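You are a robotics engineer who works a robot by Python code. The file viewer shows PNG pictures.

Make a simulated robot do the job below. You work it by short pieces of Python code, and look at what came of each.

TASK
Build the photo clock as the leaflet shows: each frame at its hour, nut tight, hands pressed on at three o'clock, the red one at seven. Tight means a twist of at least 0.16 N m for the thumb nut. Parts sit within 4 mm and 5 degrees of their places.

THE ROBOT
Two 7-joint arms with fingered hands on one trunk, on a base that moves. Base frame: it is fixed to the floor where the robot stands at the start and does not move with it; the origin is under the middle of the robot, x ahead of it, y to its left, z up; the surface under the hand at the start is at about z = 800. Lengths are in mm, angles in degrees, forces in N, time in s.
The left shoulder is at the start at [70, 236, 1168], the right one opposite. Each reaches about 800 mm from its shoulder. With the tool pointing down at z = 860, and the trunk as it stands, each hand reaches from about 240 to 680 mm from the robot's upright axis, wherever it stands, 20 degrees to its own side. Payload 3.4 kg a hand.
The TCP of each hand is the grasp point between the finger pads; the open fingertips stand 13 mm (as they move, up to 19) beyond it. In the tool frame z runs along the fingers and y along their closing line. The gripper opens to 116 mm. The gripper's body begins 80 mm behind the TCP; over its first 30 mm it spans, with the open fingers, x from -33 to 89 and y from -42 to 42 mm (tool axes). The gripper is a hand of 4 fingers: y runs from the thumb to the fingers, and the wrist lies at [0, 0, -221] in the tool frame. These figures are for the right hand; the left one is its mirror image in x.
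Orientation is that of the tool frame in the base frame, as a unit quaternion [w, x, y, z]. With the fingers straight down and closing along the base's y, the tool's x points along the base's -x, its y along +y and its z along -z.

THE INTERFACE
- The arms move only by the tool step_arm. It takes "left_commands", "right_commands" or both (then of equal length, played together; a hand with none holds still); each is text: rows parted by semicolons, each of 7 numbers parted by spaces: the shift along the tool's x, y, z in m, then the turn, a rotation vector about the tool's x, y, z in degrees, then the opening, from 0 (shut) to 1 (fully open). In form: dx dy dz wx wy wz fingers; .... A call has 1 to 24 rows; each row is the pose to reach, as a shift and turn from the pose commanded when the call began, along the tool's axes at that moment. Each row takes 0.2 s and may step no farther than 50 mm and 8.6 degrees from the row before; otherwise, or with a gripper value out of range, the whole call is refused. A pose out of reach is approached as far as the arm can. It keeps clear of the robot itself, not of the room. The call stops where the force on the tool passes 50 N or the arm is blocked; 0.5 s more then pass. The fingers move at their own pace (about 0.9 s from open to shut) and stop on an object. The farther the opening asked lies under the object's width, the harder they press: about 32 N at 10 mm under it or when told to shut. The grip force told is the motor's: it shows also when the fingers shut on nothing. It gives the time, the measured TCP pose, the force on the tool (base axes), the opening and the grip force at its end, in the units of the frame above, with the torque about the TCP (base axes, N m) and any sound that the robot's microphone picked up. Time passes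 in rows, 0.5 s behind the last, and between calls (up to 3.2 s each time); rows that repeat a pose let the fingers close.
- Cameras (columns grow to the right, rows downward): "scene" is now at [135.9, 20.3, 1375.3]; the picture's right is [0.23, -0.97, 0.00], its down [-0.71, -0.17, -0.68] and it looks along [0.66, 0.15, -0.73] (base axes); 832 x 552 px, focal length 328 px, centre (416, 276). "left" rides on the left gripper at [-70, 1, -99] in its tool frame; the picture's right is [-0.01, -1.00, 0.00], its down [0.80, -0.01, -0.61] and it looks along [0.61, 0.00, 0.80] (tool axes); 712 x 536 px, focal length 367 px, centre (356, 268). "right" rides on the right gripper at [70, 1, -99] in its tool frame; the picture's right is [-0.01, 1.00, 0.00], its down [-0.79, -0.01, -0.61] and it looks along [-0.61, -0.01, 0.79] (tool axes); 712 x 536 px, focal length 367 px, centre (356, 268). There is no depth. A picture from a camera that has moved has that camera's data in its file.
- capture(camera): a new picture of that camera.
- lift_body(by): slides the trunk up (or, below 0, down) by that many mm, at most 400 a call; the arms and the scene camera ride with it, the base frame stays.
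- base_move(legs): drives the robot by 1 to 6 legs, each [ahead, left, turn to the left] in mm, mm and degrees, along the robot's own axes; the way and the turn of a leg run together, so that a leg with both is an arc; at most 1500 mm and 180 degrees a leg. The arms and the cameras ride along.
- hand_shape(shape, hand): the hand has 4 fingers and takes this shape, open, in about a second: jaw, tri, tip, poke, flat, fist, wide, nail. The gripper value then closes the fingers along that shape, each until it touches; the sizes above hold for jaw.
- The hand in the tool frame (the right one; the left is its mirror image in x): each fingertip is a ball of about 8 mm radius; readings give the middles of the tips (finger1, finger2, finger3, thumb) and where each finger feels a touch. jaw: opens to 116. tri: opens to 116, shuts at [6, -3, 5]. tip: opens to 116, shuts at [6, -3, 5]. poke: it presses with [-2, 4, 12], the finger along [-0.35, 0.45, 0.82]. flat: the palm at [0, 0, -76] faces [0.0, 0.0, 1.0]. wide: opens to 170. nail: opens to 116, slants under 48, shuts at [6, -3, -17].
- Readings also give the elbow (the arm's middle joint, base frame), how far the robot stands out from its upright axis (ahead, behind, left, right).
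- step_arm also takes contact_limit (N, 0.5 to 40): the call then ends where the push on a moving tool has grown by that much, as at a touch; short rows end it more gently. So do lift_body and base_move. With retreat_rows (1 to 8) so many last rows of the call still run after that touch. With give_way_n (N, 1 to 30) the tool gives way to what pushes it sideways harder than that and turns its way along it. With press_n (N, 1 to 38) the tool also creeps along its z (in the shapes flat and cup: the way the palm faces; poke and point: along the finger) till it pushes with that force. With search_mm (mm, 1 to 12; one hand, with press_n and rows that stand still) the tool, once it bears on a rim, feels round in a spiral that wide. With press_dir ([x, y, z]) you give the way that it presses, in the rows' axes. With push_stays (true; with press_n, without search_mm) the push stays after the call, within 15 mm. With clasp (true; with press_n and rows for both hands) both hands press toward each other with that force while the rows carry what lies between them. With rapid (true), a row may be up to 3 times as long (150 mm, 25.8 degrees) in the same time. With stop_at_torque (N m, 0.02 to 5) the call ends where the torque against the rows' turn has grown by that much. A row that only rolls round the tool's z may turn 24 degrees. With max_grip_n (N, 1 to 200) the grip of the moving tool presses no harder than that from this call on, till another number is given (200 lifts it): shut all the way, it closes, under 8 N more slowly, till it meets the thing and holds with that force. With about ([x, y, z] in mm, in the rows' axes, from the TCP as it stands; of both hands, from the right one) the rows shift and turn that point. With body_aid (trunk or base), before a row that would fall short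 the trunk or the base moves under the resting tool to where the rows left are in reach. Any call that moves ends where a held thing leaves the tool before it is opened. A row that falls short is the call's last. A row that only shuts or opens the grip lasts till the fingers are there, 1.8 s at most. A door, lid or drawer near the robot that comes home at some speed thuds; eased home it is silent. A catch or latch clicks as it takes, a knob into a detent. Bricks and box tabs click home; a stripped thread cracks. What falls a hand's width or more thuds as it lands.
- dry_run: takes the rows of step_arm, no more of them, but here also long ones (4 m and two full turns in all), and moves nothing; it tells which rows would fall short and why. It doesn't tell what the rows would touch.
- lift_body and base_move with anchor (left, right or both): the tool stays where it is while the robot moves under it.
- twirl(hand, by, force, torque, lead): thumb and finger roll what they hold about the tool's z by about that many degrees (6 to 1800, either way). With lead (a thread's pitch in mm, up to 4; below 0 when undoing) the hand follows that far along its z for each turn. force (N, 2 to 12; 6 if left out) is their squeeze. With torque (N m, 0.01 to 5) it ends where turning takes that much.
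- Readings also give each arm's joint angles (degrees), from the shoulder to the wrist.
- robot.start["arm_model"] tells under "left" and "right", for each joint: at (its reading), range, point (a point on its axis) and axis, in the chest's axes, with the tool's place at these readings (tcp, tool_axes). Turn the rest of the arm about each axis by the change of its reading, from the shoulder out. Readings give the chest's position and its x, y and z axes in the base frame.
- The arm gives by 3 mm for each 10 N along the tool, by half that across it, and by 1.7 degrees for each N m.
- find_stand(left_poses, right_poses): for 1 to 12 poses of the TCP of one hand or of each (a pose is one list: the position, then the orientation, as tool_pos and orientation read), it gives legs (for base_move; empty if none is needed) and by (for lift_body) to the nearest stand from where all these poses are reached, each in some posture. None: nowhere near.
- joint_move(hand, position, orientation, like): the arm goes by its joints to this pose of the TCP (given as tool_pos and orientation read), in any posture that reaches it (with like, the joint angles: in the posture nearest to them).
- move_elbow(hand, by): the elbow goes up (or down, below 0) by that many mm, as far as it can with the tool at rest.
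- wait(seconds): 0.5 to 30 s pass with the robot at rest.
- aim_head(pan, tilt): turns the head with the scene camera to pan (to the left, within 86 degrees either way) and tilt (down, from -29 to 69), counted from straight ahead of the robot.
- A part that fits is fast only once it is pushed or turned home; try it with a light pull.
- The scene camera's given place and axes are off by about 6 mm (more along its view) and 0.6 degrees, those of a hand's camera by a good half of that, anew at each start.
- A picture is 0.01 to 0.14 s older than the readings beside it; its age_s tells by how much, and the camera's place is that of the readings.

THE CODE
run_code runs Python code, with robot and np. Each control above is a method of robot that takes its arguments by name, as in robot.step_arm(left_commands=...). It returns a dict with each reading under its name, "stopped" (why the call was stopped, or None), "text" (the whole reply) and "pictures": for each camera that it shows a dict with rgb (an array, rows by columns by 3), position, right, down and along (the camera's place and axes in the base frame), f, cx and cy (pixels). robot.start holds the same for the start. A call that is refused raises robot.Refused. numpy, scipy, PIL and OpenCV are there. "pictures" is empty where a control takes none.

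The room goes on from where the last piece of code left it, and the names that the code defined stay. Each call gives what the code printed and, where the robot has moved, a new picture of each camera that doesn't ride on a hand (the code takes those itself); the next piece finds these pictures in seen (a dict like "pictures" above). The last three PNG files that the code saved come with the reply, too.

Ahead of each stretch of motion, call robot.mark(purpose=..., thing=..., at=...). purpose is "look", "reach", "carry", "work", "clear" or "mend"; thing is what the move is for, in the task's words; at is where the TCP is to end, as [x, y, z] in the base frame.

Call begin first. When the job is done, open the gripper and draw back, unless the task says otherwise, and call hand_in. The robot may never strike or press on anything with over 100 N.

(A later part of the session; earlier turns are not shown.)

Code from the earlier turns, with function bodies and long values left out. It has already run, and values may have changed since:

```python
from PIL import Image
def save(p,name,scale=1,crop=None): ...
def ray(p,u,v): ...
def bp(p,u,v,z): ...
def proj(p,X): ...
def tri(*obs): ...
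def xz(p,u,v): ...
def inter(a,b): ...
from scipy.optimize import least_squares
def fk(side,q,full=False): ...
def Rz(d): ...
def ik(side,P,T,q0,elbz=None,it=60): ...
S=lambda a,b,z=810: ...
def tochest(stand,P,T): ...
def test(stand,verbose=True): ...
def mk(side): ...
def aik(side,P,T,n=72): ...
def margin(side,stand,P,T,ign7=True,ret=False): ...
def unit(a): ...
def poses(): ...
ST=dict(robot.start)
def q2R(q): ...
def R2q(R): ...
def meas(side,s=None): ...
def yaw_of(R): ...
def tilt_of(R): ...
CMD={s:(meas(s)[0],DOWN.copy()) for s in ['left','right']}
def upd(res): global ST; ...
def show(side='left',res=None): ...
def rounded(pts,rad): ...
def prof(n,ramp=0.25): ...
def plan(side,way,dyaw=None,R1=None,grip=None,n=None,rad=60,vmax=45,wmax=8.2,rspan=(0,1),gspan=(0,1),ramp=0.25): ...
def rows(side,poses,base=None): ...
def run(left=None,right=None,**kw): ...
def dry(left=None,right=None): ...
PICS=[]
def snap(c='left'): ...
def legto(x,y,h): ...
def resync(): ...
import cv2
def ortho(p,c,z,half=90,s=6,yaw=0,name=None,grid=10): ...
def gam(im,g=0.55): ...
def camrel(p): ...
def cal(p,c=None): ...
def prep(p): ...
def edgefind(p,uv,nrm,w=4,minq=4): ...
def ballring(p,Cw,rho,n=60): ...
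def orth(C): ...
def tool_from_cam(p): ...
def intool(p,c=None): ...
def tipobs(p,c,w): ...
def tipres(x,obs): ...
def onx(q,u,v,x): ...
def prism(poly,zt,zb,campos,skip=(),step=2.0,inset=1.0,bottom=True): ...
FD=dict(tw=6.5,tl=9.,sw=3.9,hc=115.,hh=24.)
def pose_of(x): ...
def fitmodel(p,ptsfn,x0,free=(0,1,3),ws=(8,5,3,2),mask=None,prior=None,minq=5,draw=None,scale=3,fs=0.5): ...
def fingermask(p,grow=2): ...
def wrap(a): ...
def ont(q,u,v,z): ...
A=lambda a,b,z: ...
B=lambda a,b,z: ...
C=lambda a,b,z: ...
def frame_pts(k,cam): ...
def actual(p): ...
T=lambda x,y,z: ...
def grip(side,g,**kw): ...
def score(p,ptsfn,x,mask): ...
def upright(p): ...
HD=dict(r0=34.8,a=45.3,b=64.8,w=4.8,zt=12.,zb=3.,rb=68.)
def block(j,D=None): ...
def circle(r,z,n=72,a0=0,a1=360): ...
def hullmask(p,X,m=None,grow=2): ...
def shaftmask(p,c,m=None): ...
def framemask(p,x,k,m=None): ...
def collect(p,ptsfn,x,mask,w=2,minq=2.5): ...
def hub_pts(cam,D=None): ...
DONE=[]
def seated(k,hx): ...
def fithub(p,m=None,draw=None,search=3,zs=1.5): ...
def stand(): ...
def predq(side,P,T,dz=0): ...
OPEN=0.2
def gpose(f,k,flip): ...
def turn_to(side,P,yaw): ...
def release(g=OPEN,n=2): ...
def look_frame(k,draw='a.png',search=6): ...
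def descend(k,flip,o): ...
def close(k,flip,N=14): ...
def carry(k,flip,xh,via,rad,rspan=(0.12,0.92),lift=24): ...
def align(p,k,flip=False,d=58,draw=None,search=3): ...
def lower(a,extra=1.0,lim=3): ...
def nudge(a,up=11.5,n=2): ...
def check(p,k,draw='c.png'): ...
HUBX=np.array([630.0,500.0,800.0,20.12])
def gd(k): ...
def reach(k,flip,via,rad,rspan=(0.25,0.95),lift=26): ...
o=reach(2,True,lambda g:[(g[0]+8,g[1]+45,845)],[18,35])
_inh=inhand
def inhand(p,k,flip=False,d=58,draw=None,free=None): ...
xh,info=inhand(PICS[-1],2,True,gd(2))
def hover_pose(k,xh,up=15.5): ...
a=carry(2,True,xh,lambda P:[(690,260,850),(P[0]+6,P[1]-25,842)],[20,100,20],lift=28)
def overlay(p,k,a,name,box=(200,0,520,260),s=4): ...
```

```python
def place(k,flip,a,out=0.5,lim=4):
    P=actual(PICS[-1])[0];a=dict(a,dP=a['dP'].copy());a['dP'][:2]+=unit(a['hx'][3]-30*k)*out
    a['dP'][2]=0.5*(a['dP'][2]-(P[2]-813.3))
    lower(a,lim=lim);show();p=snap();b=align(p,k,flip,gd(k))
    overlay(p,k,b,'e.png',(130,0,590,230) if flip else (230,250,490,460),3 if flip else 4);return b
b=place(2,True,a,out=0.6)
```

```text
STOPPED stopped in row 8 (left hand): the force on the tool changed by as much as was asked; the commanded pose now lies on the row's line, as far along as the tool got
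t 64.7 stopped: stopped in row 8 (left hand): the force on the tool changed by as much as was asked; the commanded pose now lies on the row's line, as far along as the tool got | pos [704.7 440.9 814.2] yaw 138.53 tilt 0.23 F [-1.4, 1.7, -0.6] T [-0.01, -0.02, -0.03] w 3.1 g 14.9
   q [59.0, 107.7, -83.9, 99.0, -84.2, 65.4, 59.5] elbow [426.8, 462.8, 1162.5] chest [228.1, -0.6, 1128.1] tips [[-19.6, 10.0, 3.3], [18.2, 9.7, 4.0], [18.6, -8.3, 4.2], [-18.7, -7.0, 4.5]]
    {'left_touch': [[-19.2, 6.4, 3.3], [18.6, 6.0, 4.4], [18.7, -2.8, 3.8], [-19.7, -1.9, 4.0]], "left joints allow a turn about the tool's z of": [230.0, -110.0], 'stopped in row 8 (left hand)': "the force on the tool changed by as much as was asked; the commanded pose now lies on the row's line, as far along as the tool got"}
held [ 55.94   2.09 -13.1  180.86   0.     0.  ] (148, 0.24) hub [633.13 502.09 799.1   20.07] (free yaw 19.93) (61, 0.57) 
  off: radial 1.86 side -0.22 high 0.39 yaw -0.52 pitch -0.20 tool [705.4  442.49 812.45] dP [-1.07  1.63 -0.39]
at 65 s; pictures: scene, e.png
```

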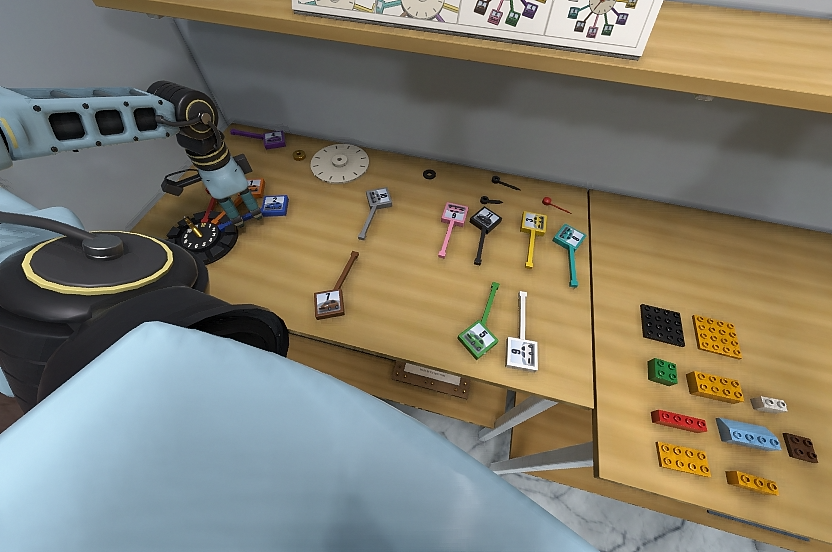

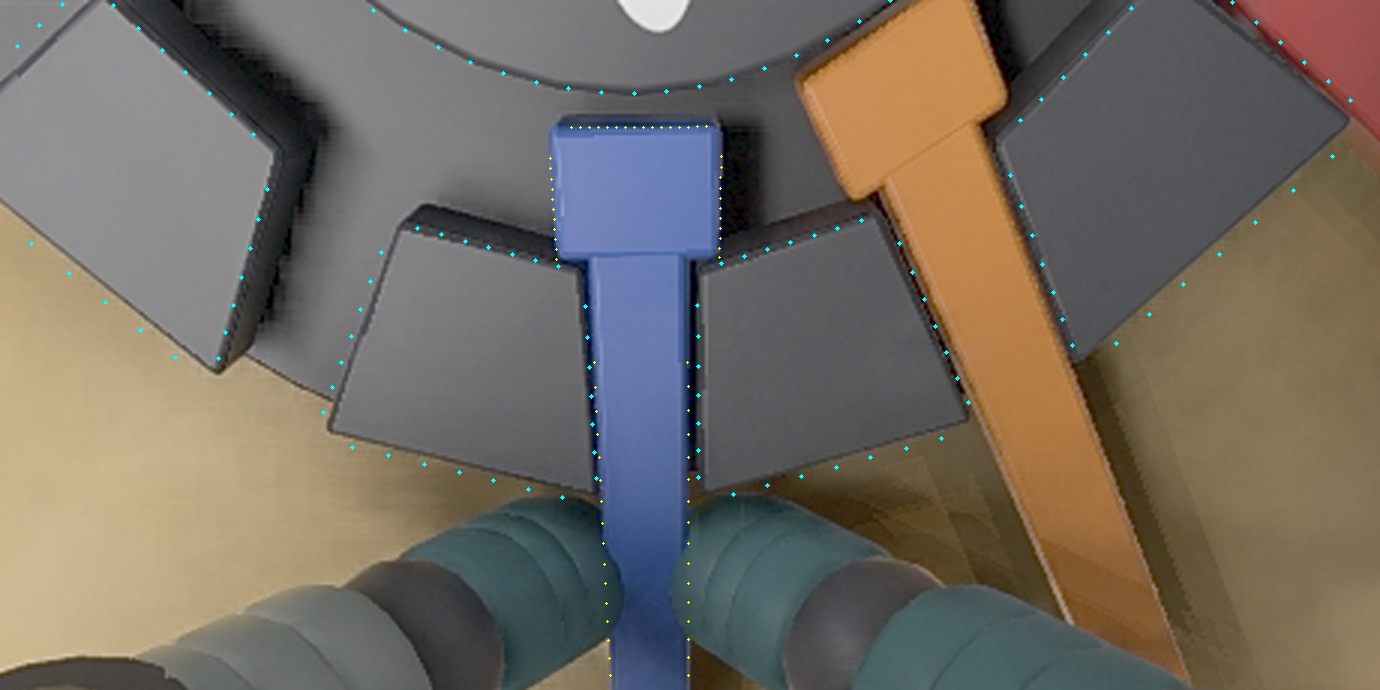

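```python
def letgo(k):
    P0,R0=CMD['left'];robot.mark(purpose="clear",thing="frame %d"%k,at=[P0[0],P0[1],P0[2]+22])
    run([(P0+[0,0,0.3],R0,OPEN),(P0+[0,0,0.8],R0,OPEN)]);DONE.append(k)
# refine the hub's sizes for the close view from above
p=PICS[-1];pc=cal(p);m=framemask(upright(p),b['xh'],2,fingermask(p),)
for j in DONE: m=framemask(pc,seated(j,b['hx']),j,m)
HDf=dict(HD);xx=b['hx'].copy()
for w in (4,3,2,2):
    ok,e,n,wt=collect(pc,lambda c:hub_pts(c,HDf),xx,m,w)
    def f(y):
        D=dict(HDf,r0=y[0],a=y[1],b=y[2],w=y[3]);t,R=pose_of(y[4:8]);return np.r_[(((proj(pc,hub_pts(None,D)[0]@R.T+t)-e)*n).sum(1)*wt)[ok],(y[2]-65)*3,(y[0]-34.4)*3]
    s=least_squares(f,np.r_[HDf['r0'],HDf['a'],HDf['b'],HDf['w'],xx[:4]],loss='soft_l1',f_scale=.5);HDf.update(zip(('r0','a','b','w'),s.x[:4]));xx=s.x[4:8];print(s.x,np.median(abs(s.fun)),ok.sum())
print(HD)
letgo(2)
o=reach(3,False,lambda g:[(720,300,848),(735,-20,840),(g[0]-14,g[1]+18,835)],[20,100,60,15],rspan=(0.12,0.95),lift=28)
```

```text
[ 34.29  46.77  65.05   5.17 633.21 501.91 797.18  20.14] 0.2324170553789252 77
[ 34.28  46.77  65.05   5.11 633.23 501.88 797.09  20.03] 0.3515527091979392 99
[ 34.3   46.78  65.05   5.13 633.21 501.9  797.16  20.08] 0.34520881431108297 101
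[ 34.3   46.77  65.05   5.14 633.2  501.9  797.17  20.09] 0.34201732548107716 100
{'r0': np.float64(34.58217566145571), 'a': np.float64(46.35075364278973), 'b': np.float64(65.26233230643564), 'w': np.float64(4.611407141557057), 'zt': 12.0, 'zb': 3.0, 'rb': 68.0}
turn -139.4 23 every row is in reach
t 71.5 stopped: None | pos [ 785.8 -130.2  830.9] yaw -0.57 tilt 0.36 F [-0.1, -0.7, 0.0] T [-0.03, -0.06, 0.02] w 24.1 g 0.1
   q [75.9, 13.4, -79.8, 60.0, -104.9, 89.1, -24.7] elbow [635.6, 138.2, 1067.4] chest [230.7, -3.6, 1127.1] tips [[-18.5, 20.6, 3.8], [19.4, 20.4, 4.1], [19.1, -20.3, 4.3], [-18.9, -20.4, 5.1]]
    {"left joints allow a turn about the tool's z of": [140.0, -200.0]}
frame 3 [ 727.63 -127.7   800.12   -0.97] (185, 0.45) moved [-0.22  0.85  0.12 -0.38] tool [ 786.61 -128.75  830.55] yaw -0.55 cmd [ 787.84 -129.17  831.  ]
at 72 s; pictures: scene, a.png
```

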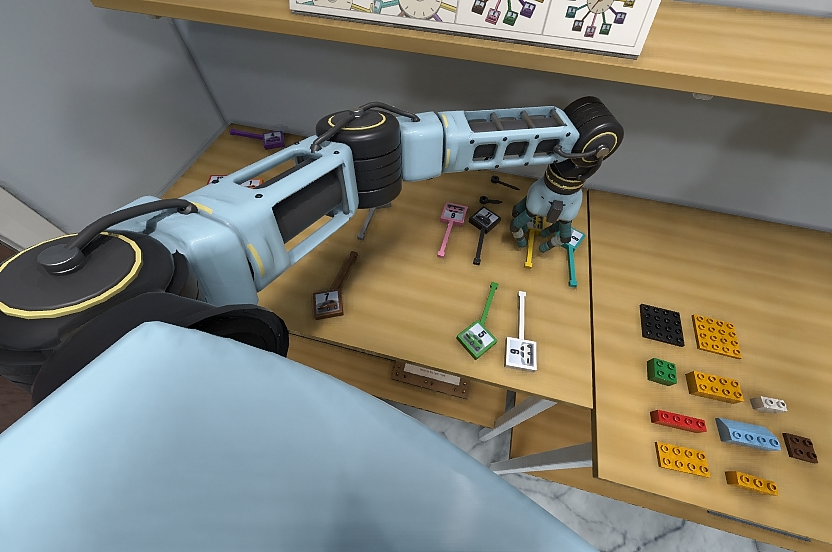

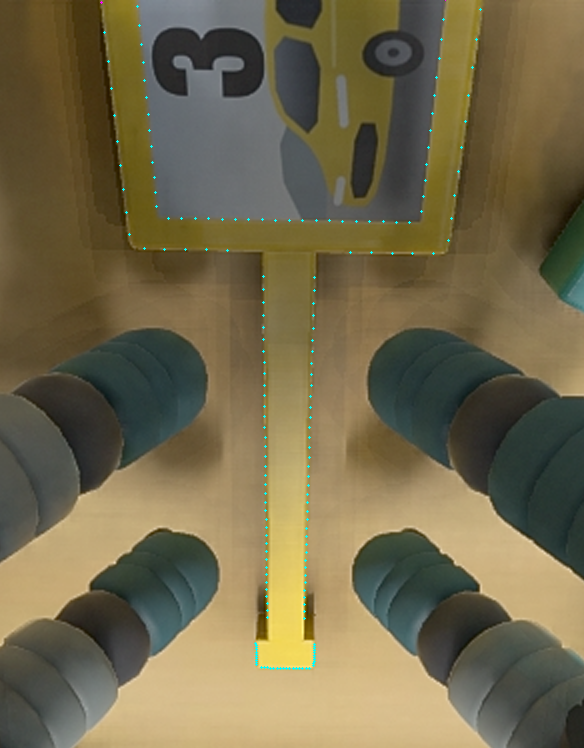

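```python
HUBX=np.array([631.0,500.5,800.0,20.12]);HDu=dict(HD)
_align=align
def align(p,k,flip=False,d=58,draw=None,search=3):
    HD.update(HDf if flip else HDu);return _align(p,k,flip,d,draw,search)
a=None
if descend(3,False,o):
    xh=close(3,False)
    if abs(xh[0]+60)<3: a=carry(3,False,xh,lambda P:[(735,-40,840),(690,250,850),(P[0]+4,P[1]-22,841)],[16,60,100,18],lift=21,rspan=(0.2,0.92))
if a: overlay(PICS[-1],3,a,'e.png',(230,250,490,460),4)
```

```text
frame 3 [ 728.77 -129.5   798.95   -0.97] (185, 0.34) moved [ 1.14 -1.81 -1.18 -0.  ] tool [ 788.92 -129.21  813.14] yaw -0.98 cmd [ 788.84 -129.13  814.58]
  grasp off (along, side, up) [0.14 1.32 0.2 ] yaw -0.006600949872762385
held [-59.67   1.88 -13.75  -0.03  -0.54  -0.25] (146, 0.28) w 4.3 touch [[-19.5, 6.5, 4.2], [19.2, 6.1, 4.2], [18.7, -2.6, 4.4], [-19.8, -1.7, 3.7]]
turn -68.8 16 every row is in reach
t 78.9 stopped: None | pos [663.  410.2 826. ] yaw -70.21 tilt 0.11 F [-0.5, -0.2, 0.0] T [0.05, 0.01, 0.02] w 4.6 g 14.1
   q [64.4, 116.0, -87.4, 113.2, -87.5, 66.9, -142.8] elbow [387.5, 467.3, 1165.2] chest [228.6, -1.0, 1125.7] tips [[-18.9, 11.1, 4.2], [18.9, 11.1, 4.1], [18.5, -7.5, 4.3], [-18.9, -7.0, 4.0]]
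    {'left_touch': [[-18.9, 6.0, 3.6], [19.3, 6.1, 4.8], [18.8, -2.3, 3.9], [-19.3, -2.2, 3.9]], "left joints allow a turn about the tool's z of": [30.0, -310.0]}
held [-59.46   1.47 -13.42   0.24  -0.2   -0.13] (148, 0.2) hub [630.1  503.18 798.09  20.12] (free yaw 20.14) (153, 0.23) 
  off: radial 2.38 side -0.94 high 13.79 yaw -0.02 pitch 0.49 tool [661.26 411.14 825.45] dP [  0.08   2.56 -13.79]
at 79 s; pictures: scene, b.png, c.png, e.png
```

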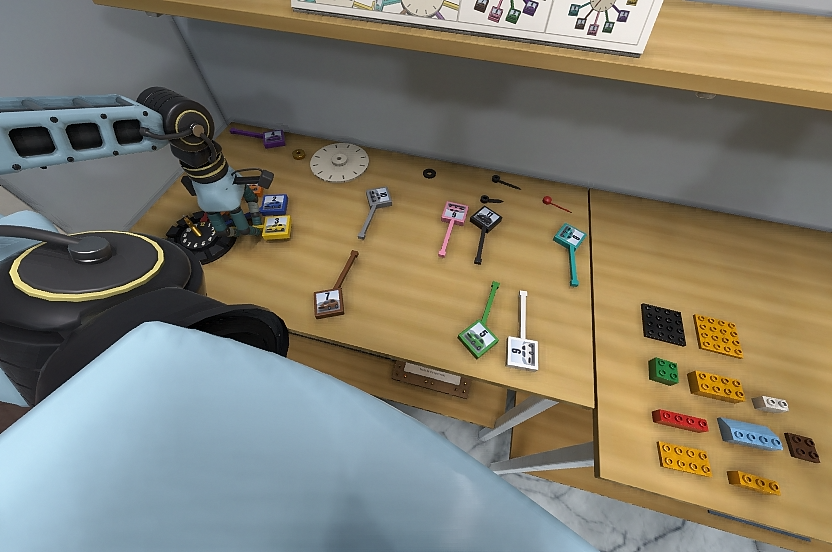

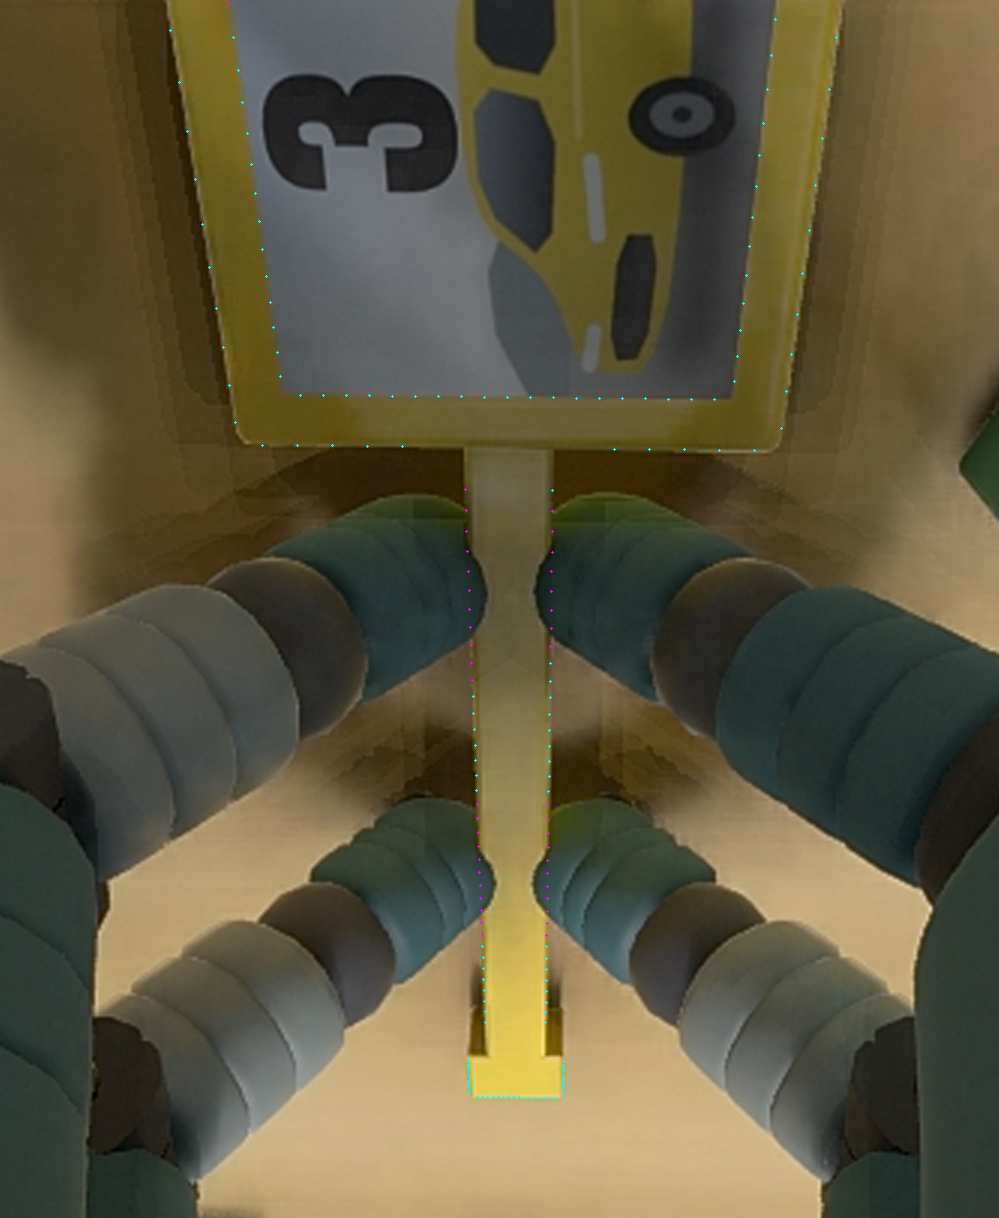

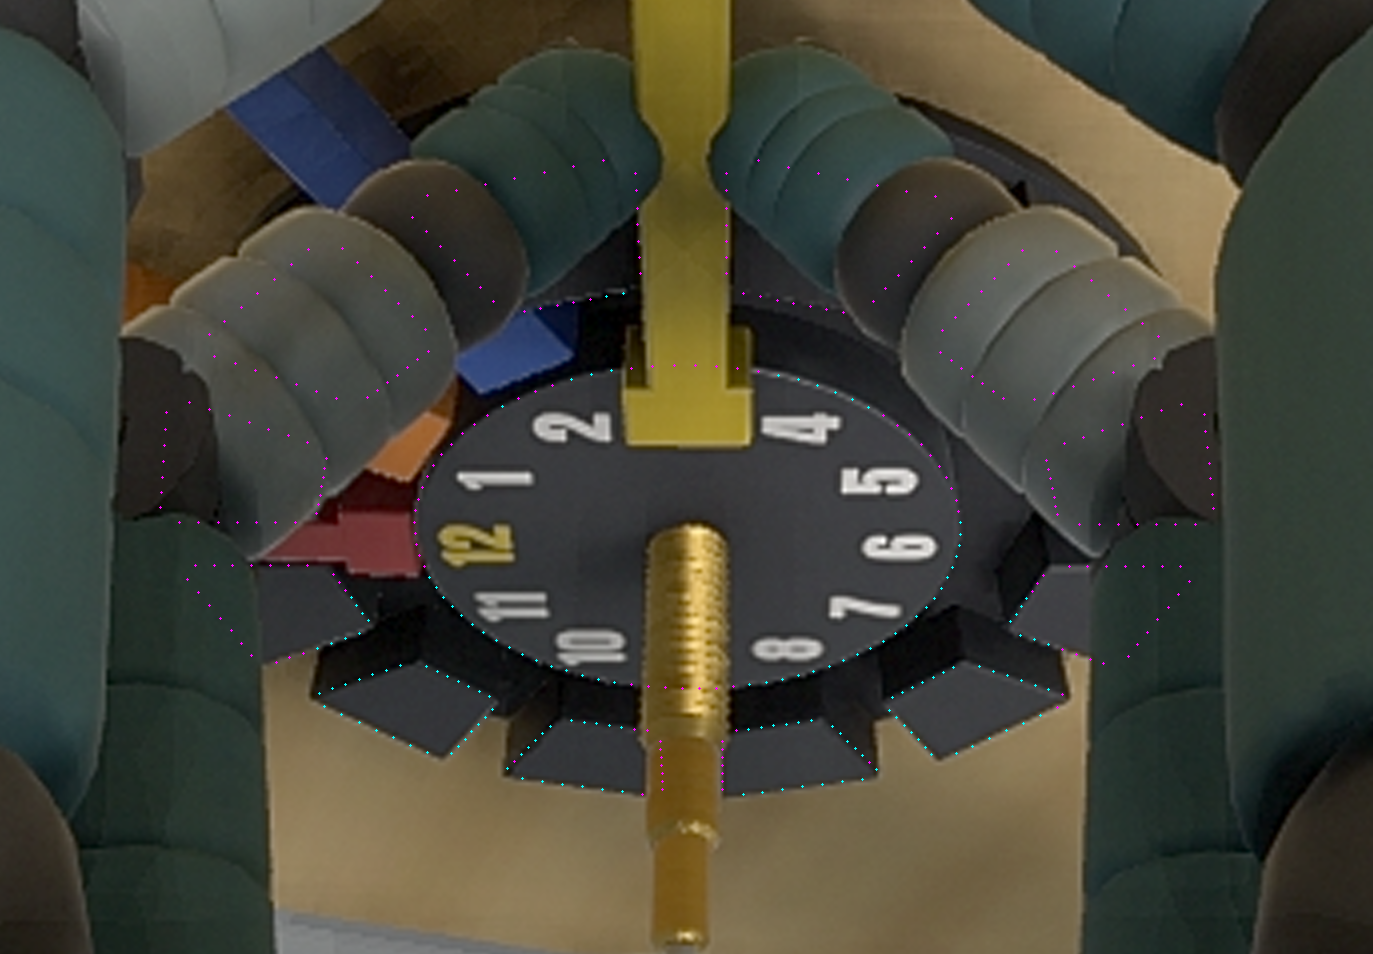

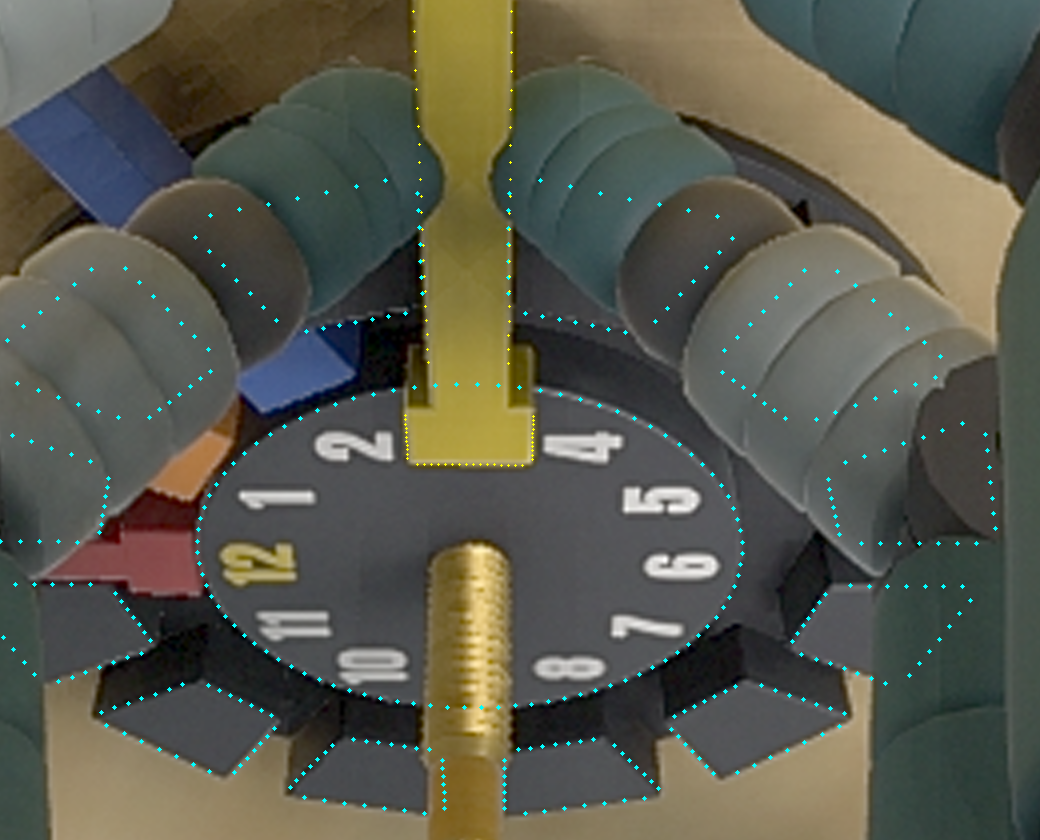

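```python
b=place(3,False,a,out=0.6)
```

```text
t 80.9 stopped: None | pos [663.8 412.5 814.8] yaw -70.21 tilt 0.11 F [-1.2, -0.5, -0.8] T [0.0, 0.0, 0.0] w 4.7 g 14.2
   q [63.6, 114.8, -88.8, 112.2, -88.1, 64.7, -142.8] elbow [392.5, 467.7, 1166.4] chest [228.7, -1.0, 1125.7] tips [[-18.9, 11.1, 4.2], [18.2, 10.5, 2.1], [18.5, -7.5, 4.3], [-18.9, -7.0, 4.0]]
    {'left_touch': [[-18.6, 6.3, 4.2], [18.9, 6.5, 3.4], [19.2, -3.0, 4.6], [-18.9, -2.0, 4.4]], "left joints allow a turn about the tool's z of": [30.0, -310.0]}
held [-59.48   1.37 -13.46   0.33  -0.19   0.12] (147, 0.19) hub [631.86 501.94 799.71  20.12] (free yaw 20.12) (167, 0.27) 
  off: radial 0.69 side -0.07 high 0.72 yaw 0.16 pitch 0.48 tool [663.4  411.81 814.05] dP [-0.28  0.64 -0.72]
at 81 s; pictures: scene, e.png
```

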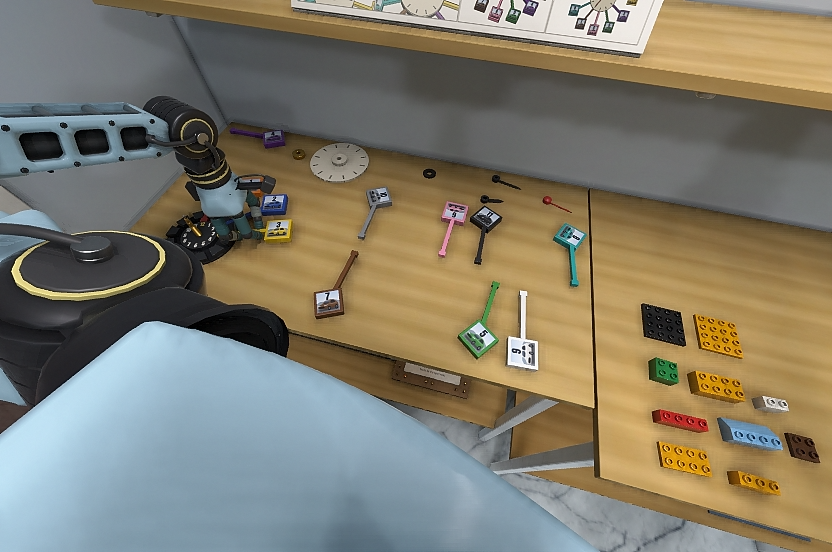

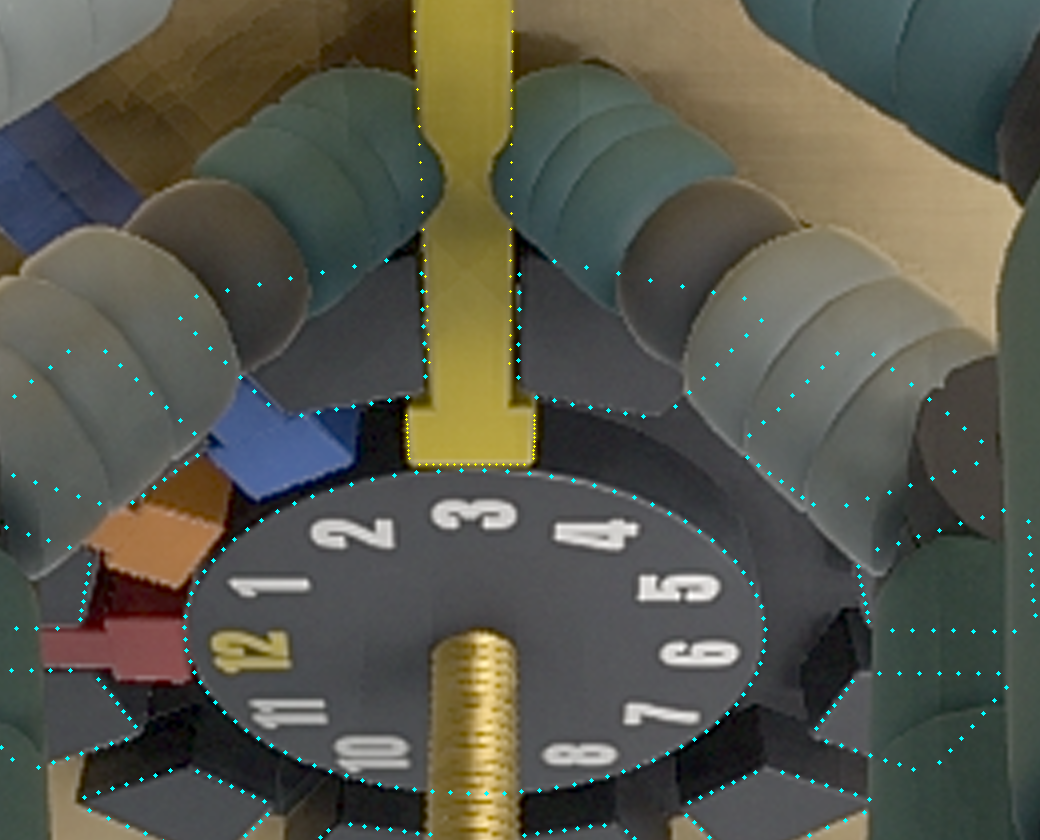

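```python
def letgo(k,g=0.17):
    P0,R0=CMD['left'];robot.mark(purpose="clear",thing="frame %d"%k,at=[P0[0],P0[1],P0[2]+22])
    run([(P0+[0,0,0.3],R0,g),(P0+[0,0,0.8],R0,g)]);DONE.append(k);print('released w',ST['left_gripper_width'],ST['left_fingertips'],ST.get('left_touch'))
OPEN=0.17
letgo(3)
o=reach(5,True,lambda g:[(668,200,850),(g[0]+6,g[1]+45,843)],[20,100,30],rspan=(0.12,0.95),lift=28)
```

```text
released w 22.3 [[-19.1, 19.2, 4.1], [19.2, 18.0, 3.8], [19.5, -17.5, 3.4], [-19.2, -17.8, 5.1]] None
turn 62.4 14 every row is in reach
t 86.3 stopped: None | pos [619.7 -64.2 833.3] yaw -7.45 tilt 0.26 F [0.6, 0.5, 0.5] T [0.05, 0.0, 0.0] w 22.3 g 0.1
   q [68.6, 34.6, -81.2, 114.0, -107.5, 93.5, 0.3] elbow [634.8, 240.7, 1044.4] chest [230.5, -3.3, 1128.3] tips [[-19.1, 19.2, 4.1], [19.2, 18.0, 3.8], [19.5, -17.5, 3.4], [-19.2, -17.8, 5.1]]
    {"left joints allow a turn about the tool's z of": [170.0, -180.0]}
frame 5 [676.67 -72.77 800.05 172.39] (169, 0.28) moved [-2.52  0.65  0.05 -0.19] tool [621.27 -64.91 832.96] yaw -7.45 cmd [622.38 -66.01 831.  ]
at 86 s; pictures: scene, a.png
```

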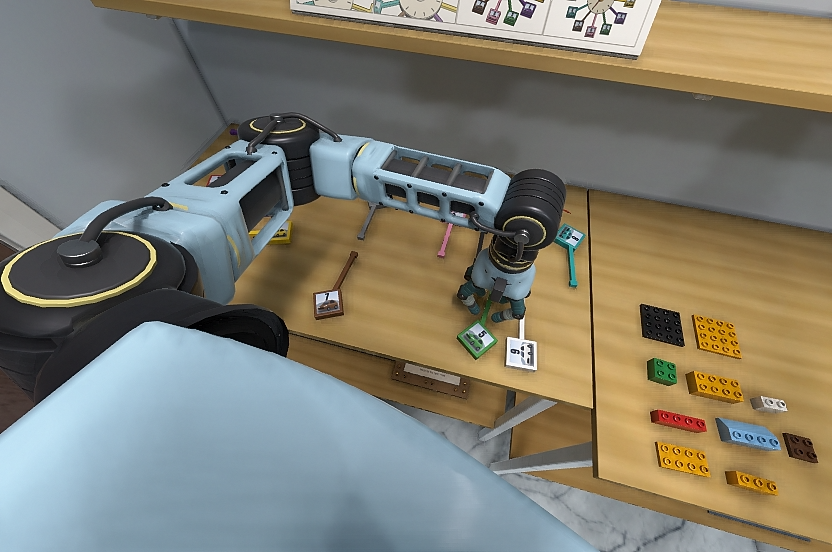

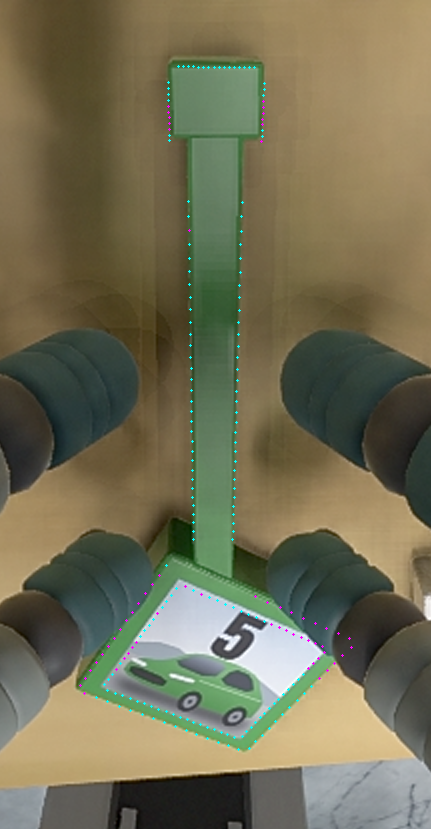

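```python
def close(k,flip,N=14):
    grip('left',0.0,max_grip_n=N);p=snap();xh,info=inhand(p,k,flip,gd(k))
    print('held',xh,info,'w',ST['left_gripper_width'],'touch',ST.get('left_touch'))
    good=abs(abs(xh[0])-gd(k))<2.6 and info[1]<.5 and ST.get('left_touch') and sum(t is not None for t in ST['left_touch'])>=3
    if not good: save(p,'b.png',1.5)
    return xh,good
def carry(k,flip,xh,via,rad,rspan=(0.12,0.92),lift=24):
    P,yw=hover_pose(k,xh);P0,R0=CMD['left'];dy=turn_to('left',P,yw)
    Lp=plan('left',[P0+[0,0,lift]]+via(P)+[P],dyaw=dy,rad=rad,rspan=rspan)
    t=dry(Lp);print('turn %.1f'%dy,len(Lp),t.split('\n')[0])
    if not t.startswith('every row is in reach'): print(t);return None
    robot.mark(purpose="carry",thing="frame %d"%k,at=[*P[:2].tolist(),814.])
    run(Lp);show();p=snap();a=align(p,k,flip,gd(k))
    overlay(p,k,a,'e.png',(130,0,590,230) if flip else (230,250,490,460),3 if flip else 4);return a
a=None
if descend(5,True,o):
    xh,good=close(5,True)
    if good: a=carry(5,True,xh,lambda P:[(675,190,852),(P[0]+10,P[1]-20,843)],[20,130,18],lift=28)
```

```text
frame 5 [677.26 -72.09 800.41 172.38] (210, 0.4) moved [ 0.59  0.68  0.36 -0.01] tool [620.51 -64.49 814.34] yaw -7.41 cmd [620.98 -66.28 812.09]
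  grasp off (along, side, up) [-0.04 -0.   -0.06] yaw 0.2092804565508004
held [ 56.71   0.76 -12.75 179.88   0.     0.  ] (138, 0.25) w 6.2 touch [[-19.9, 5.7, 4.6], [20.5, 5.8, 3.5], [19.0, -2.7, 3.7], [-18.2, -2.4, 4.1]]
turn 57.8 15 every row is in reach
t 93.5 stopped: None | pos [572.9 427.9 829.3] yaw 49.95 tilt 0.47 F [-0.3, 0.0, -0.6] T [0.01, 0.02, -0.03] w 6.9 g 14.0
   q [62.0, 133.7, -93.6, 125.9, -87.8, 59.7, -28.7] elbow [309.4, 452.7, 1203.0] chest [228.1, -0.9, 1125.8] tips [[-18.7, 10.0, 4.2], [19.3, 9.5, 3.0], [19.4, -8.2, 3.9], [-17.9, -7.8, 2.3]]
    {'left_touch': [[-18.5, 5.5, 3.5], [19.6, 6.3, 2.5], [18.9, -2.2, 4.1], [-17.7, -3.1, 2.0]], "left joints allow a turn about the tool's z of": [140.0, -200.0]}
held [ 59.21   0.61 -11.62 179.74   0.     0.  ] (123, 0.22) hub [628.   497.5  800.    18.62] (free yaw 18.62) (0, 0.0) 
  off: radial -7.42 side 2.94 high 16.86 yaw 1.08 pitch 0.16 tool [573.6  428.75 828.6 ] dP [ -7.71  -3.13 -16.86]
at 93 s; pictures: scene, e.png
```

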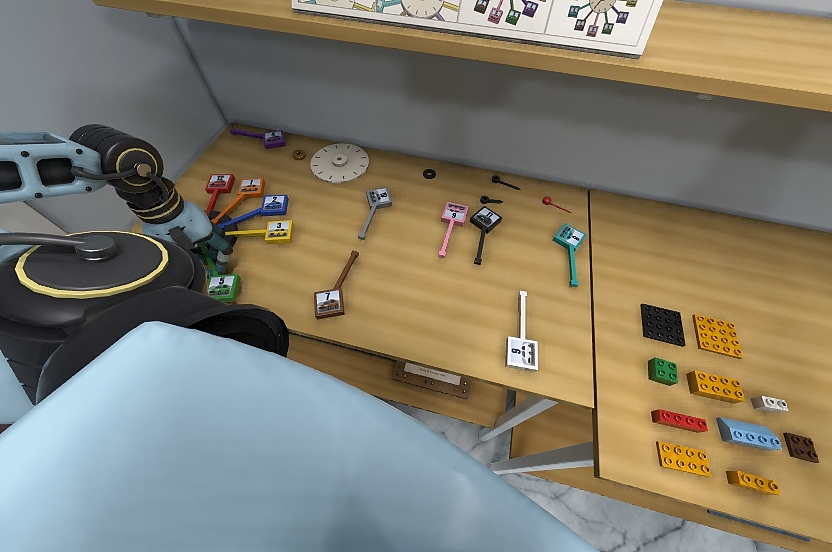

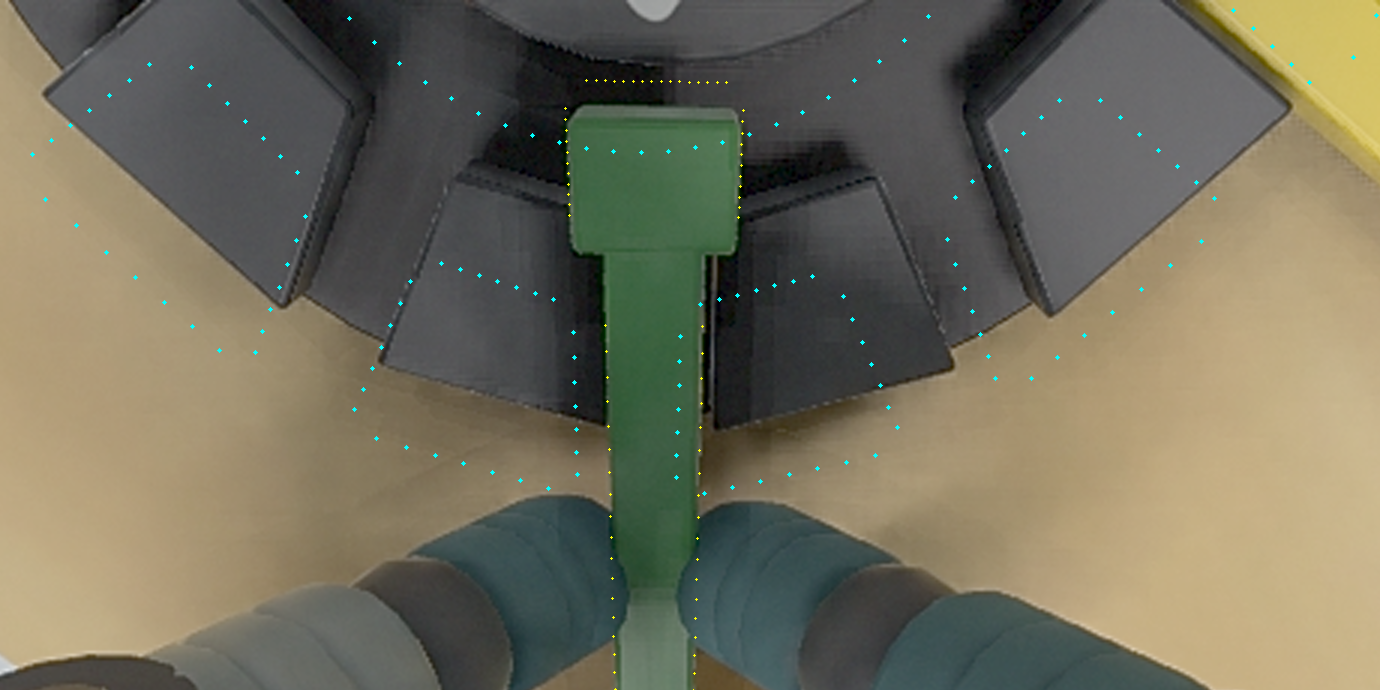

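```python
def hullmask(p,X,m=None,grow=2):
    X=np.asarray(X,float);z=(X-p['position'])@p['along'];pts=list(X[z>15])
    for i in np.where(z>15)[0]:
        for j in np.where(z<=15)[0]: pts.append(X[i]+(X[j]-X[i])*(z[i]-15)/(z[i]-z[j]))
    mm=np.zeros(p['rgb'].shape[:2],np.uint8)
    if len(pts)>2: cv2.fillConvexPoly(mm,cv2.convexHull(np.clip(proj(p,np.array(pts)),-8000,8000).astype(np.int32)),1)
    mm=cv2.dilate(mm,np.ones((2*grow+1,)*2,np.uint8))>0;return mm if m is None else m|mm
_fp=frame_pts
def frame_pts(k,cam):
    X,T=_fp(k,cam)
    if cam[0]<20:  # seen from the T-end's side: its shoulders show too
        ys=np.array([-5.8,-5.4,-5,-4.6,4.6,5,5.4,5.8]);X=np.vstack([X,np.c_[0*ys+FD['tl'],ys,0*ys+11.5]]);T=np.vstack([T,np.tile([0,1.,0],(8,1))])
    return X,T
def inhand(p,k,flip=False,d=58,draw=None,free=None):
    if not flip: return _inh(p,k,flip,d,draw)
    x,info=_inh(p,k,flip,d,None,free=(0,1,2,3));q=upright(p);fm=fingermask(p)
    def fn(c):
        X,T=frame_pts(k,c);m=X[:,0]<80;return X[m],T[m]
    def ends(c):
        X,T=frame_pts(k,c);m=(X[:,0]<10)&(abs(T[:,1])>.9);return X[m],T[m]
    x[2]=np.clip(x[2],-13.6,-12.8)
    x[0]=max(np.arange(d-3.5,d+3.6,.25),key=lambda s:score(q,ends,[s,*x[1:]],fm))
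    return fitmodel(q,fn,x,free=(0,1,3),ws=(3,2,2),mask=fm,draw=draw)
p=PICS[-1];a=align(p,5,True,gd(5),search=4.5);overlay(p,5,a,'e.png',(130,0,590,230),3)
```

```text
held [ 57.39   0.61 -12.8  179.29   0.     0.  ] (74, 0.32) hub [634.11 500.79 797.86  20.08] (free yaw 19.96) (100, 0.31) 
  off: radial 0.91 side -0.97 high 17.83 yaw -0.83 pitch 0.17 tool [573.6  428.75 828.6 ] dP [  1.77  -0.28 -17.83]
at 93 s; pictures: e.png
```

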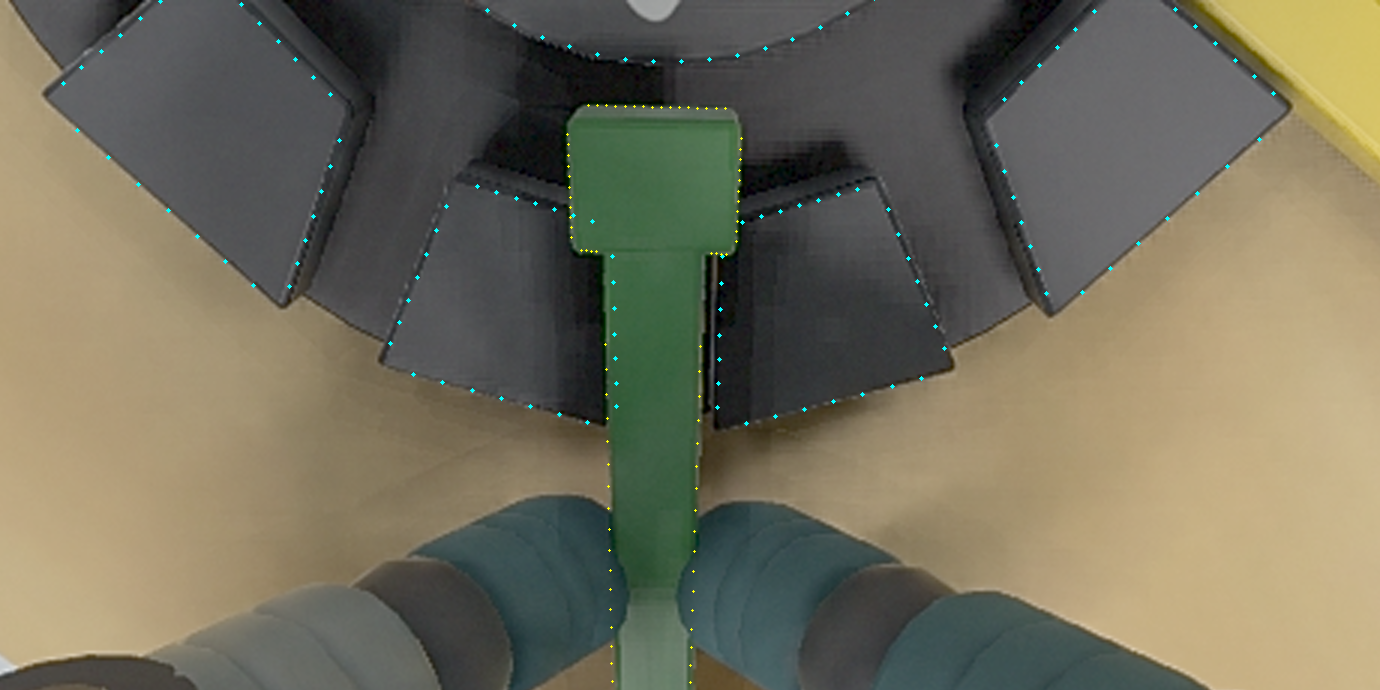

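```python
b=place(5,True,a,out=-0.2)
```

```text
STOPPED stopped in row 7 (left hand): the force on the tool changed by as much as was asked; the commanded pose now lies on the row's line, as far along as the tool got
t 95.8 stopped: stopped in row 7 (left hand): the force on the tool changed by as much as was asked; the commanded pose now lies on the row's line, as far along as the tool got | pos [573.2 428.5 813. ] yaw 50.93 tilt 0.51 F [1.0, 0.7, 1.6] T [0.01, 0.03, -0.02] w 7.0 g 14.1
   q [61.3, 131.5, -95.8, 124.7, -89.2, 57.1, -26.7] elbow [319.4, 452.4, 1201.1] chest [228.1, -1.0, 1125.8] tips [[-18.7, 10.0, 4.2], [19.3, 9.5, 3.0], [19.4, -8.2, 3.9], [-19.6, -7.6, 3.5]]
    {'left_touch': [[-18.7, 5.0, 4.8], [20.6, 6.2, 3.4], [17.9, -3.5, 4.2], [-18.4, -3.0, 2.9]], "left joints allow a turn about the tool's z of": [140.0, -200.0], 'stopped in row 7 (left hand)': "the force on the tool changed by as much as was asked; the commanded pose now lies on the row's line, as far along as the tool got"}
held [ 57.55   0.46 -12.8  179.66   0.     0.  ] (77, 0.22) hub [633.63 499.33 798.13  20.04] (free yaw 19.81) (106, 0.34) 
  off: radial 0.03 side -0.34 high 1.99 yaw 0.64 pitch 0.22 tool [574.42 427.19 813.06] dP [-0.06  0.08 -1.99]
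at 96 s; pictures: scene, e.png
```

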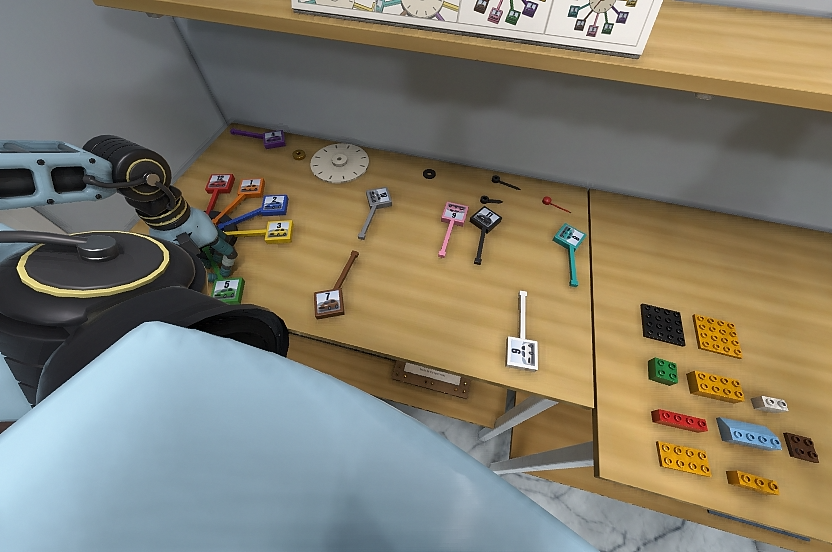

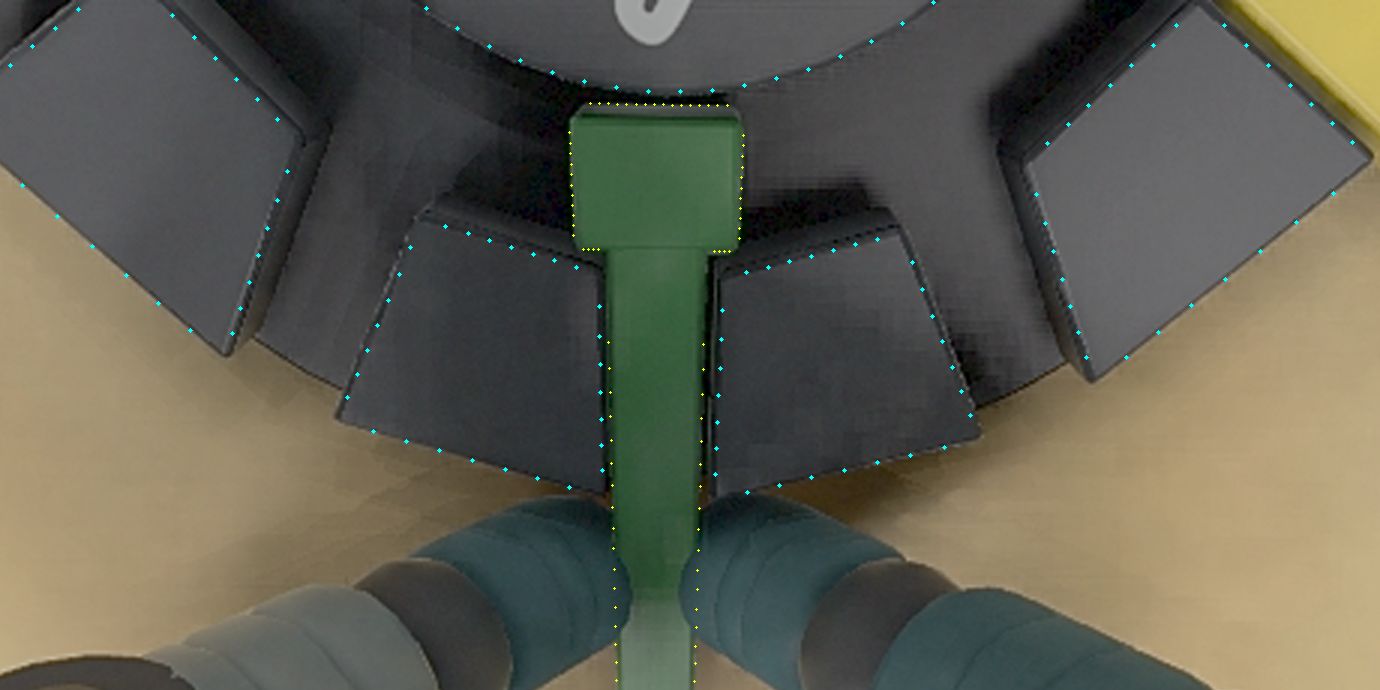

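```python
p=PICS[-1];save(p,'a.png',2);pc=cal(p)
_=ortho(pc,(560,440),800,half=130,s=4,name='b.png')
pc2=cal(PICS[4]);_=ortho(pc2,(630,500),800,half=230,s=2.4,name='c.png',grid=20)
```

```text
at 96 s; pictures: a.png, b.png, c.png
```

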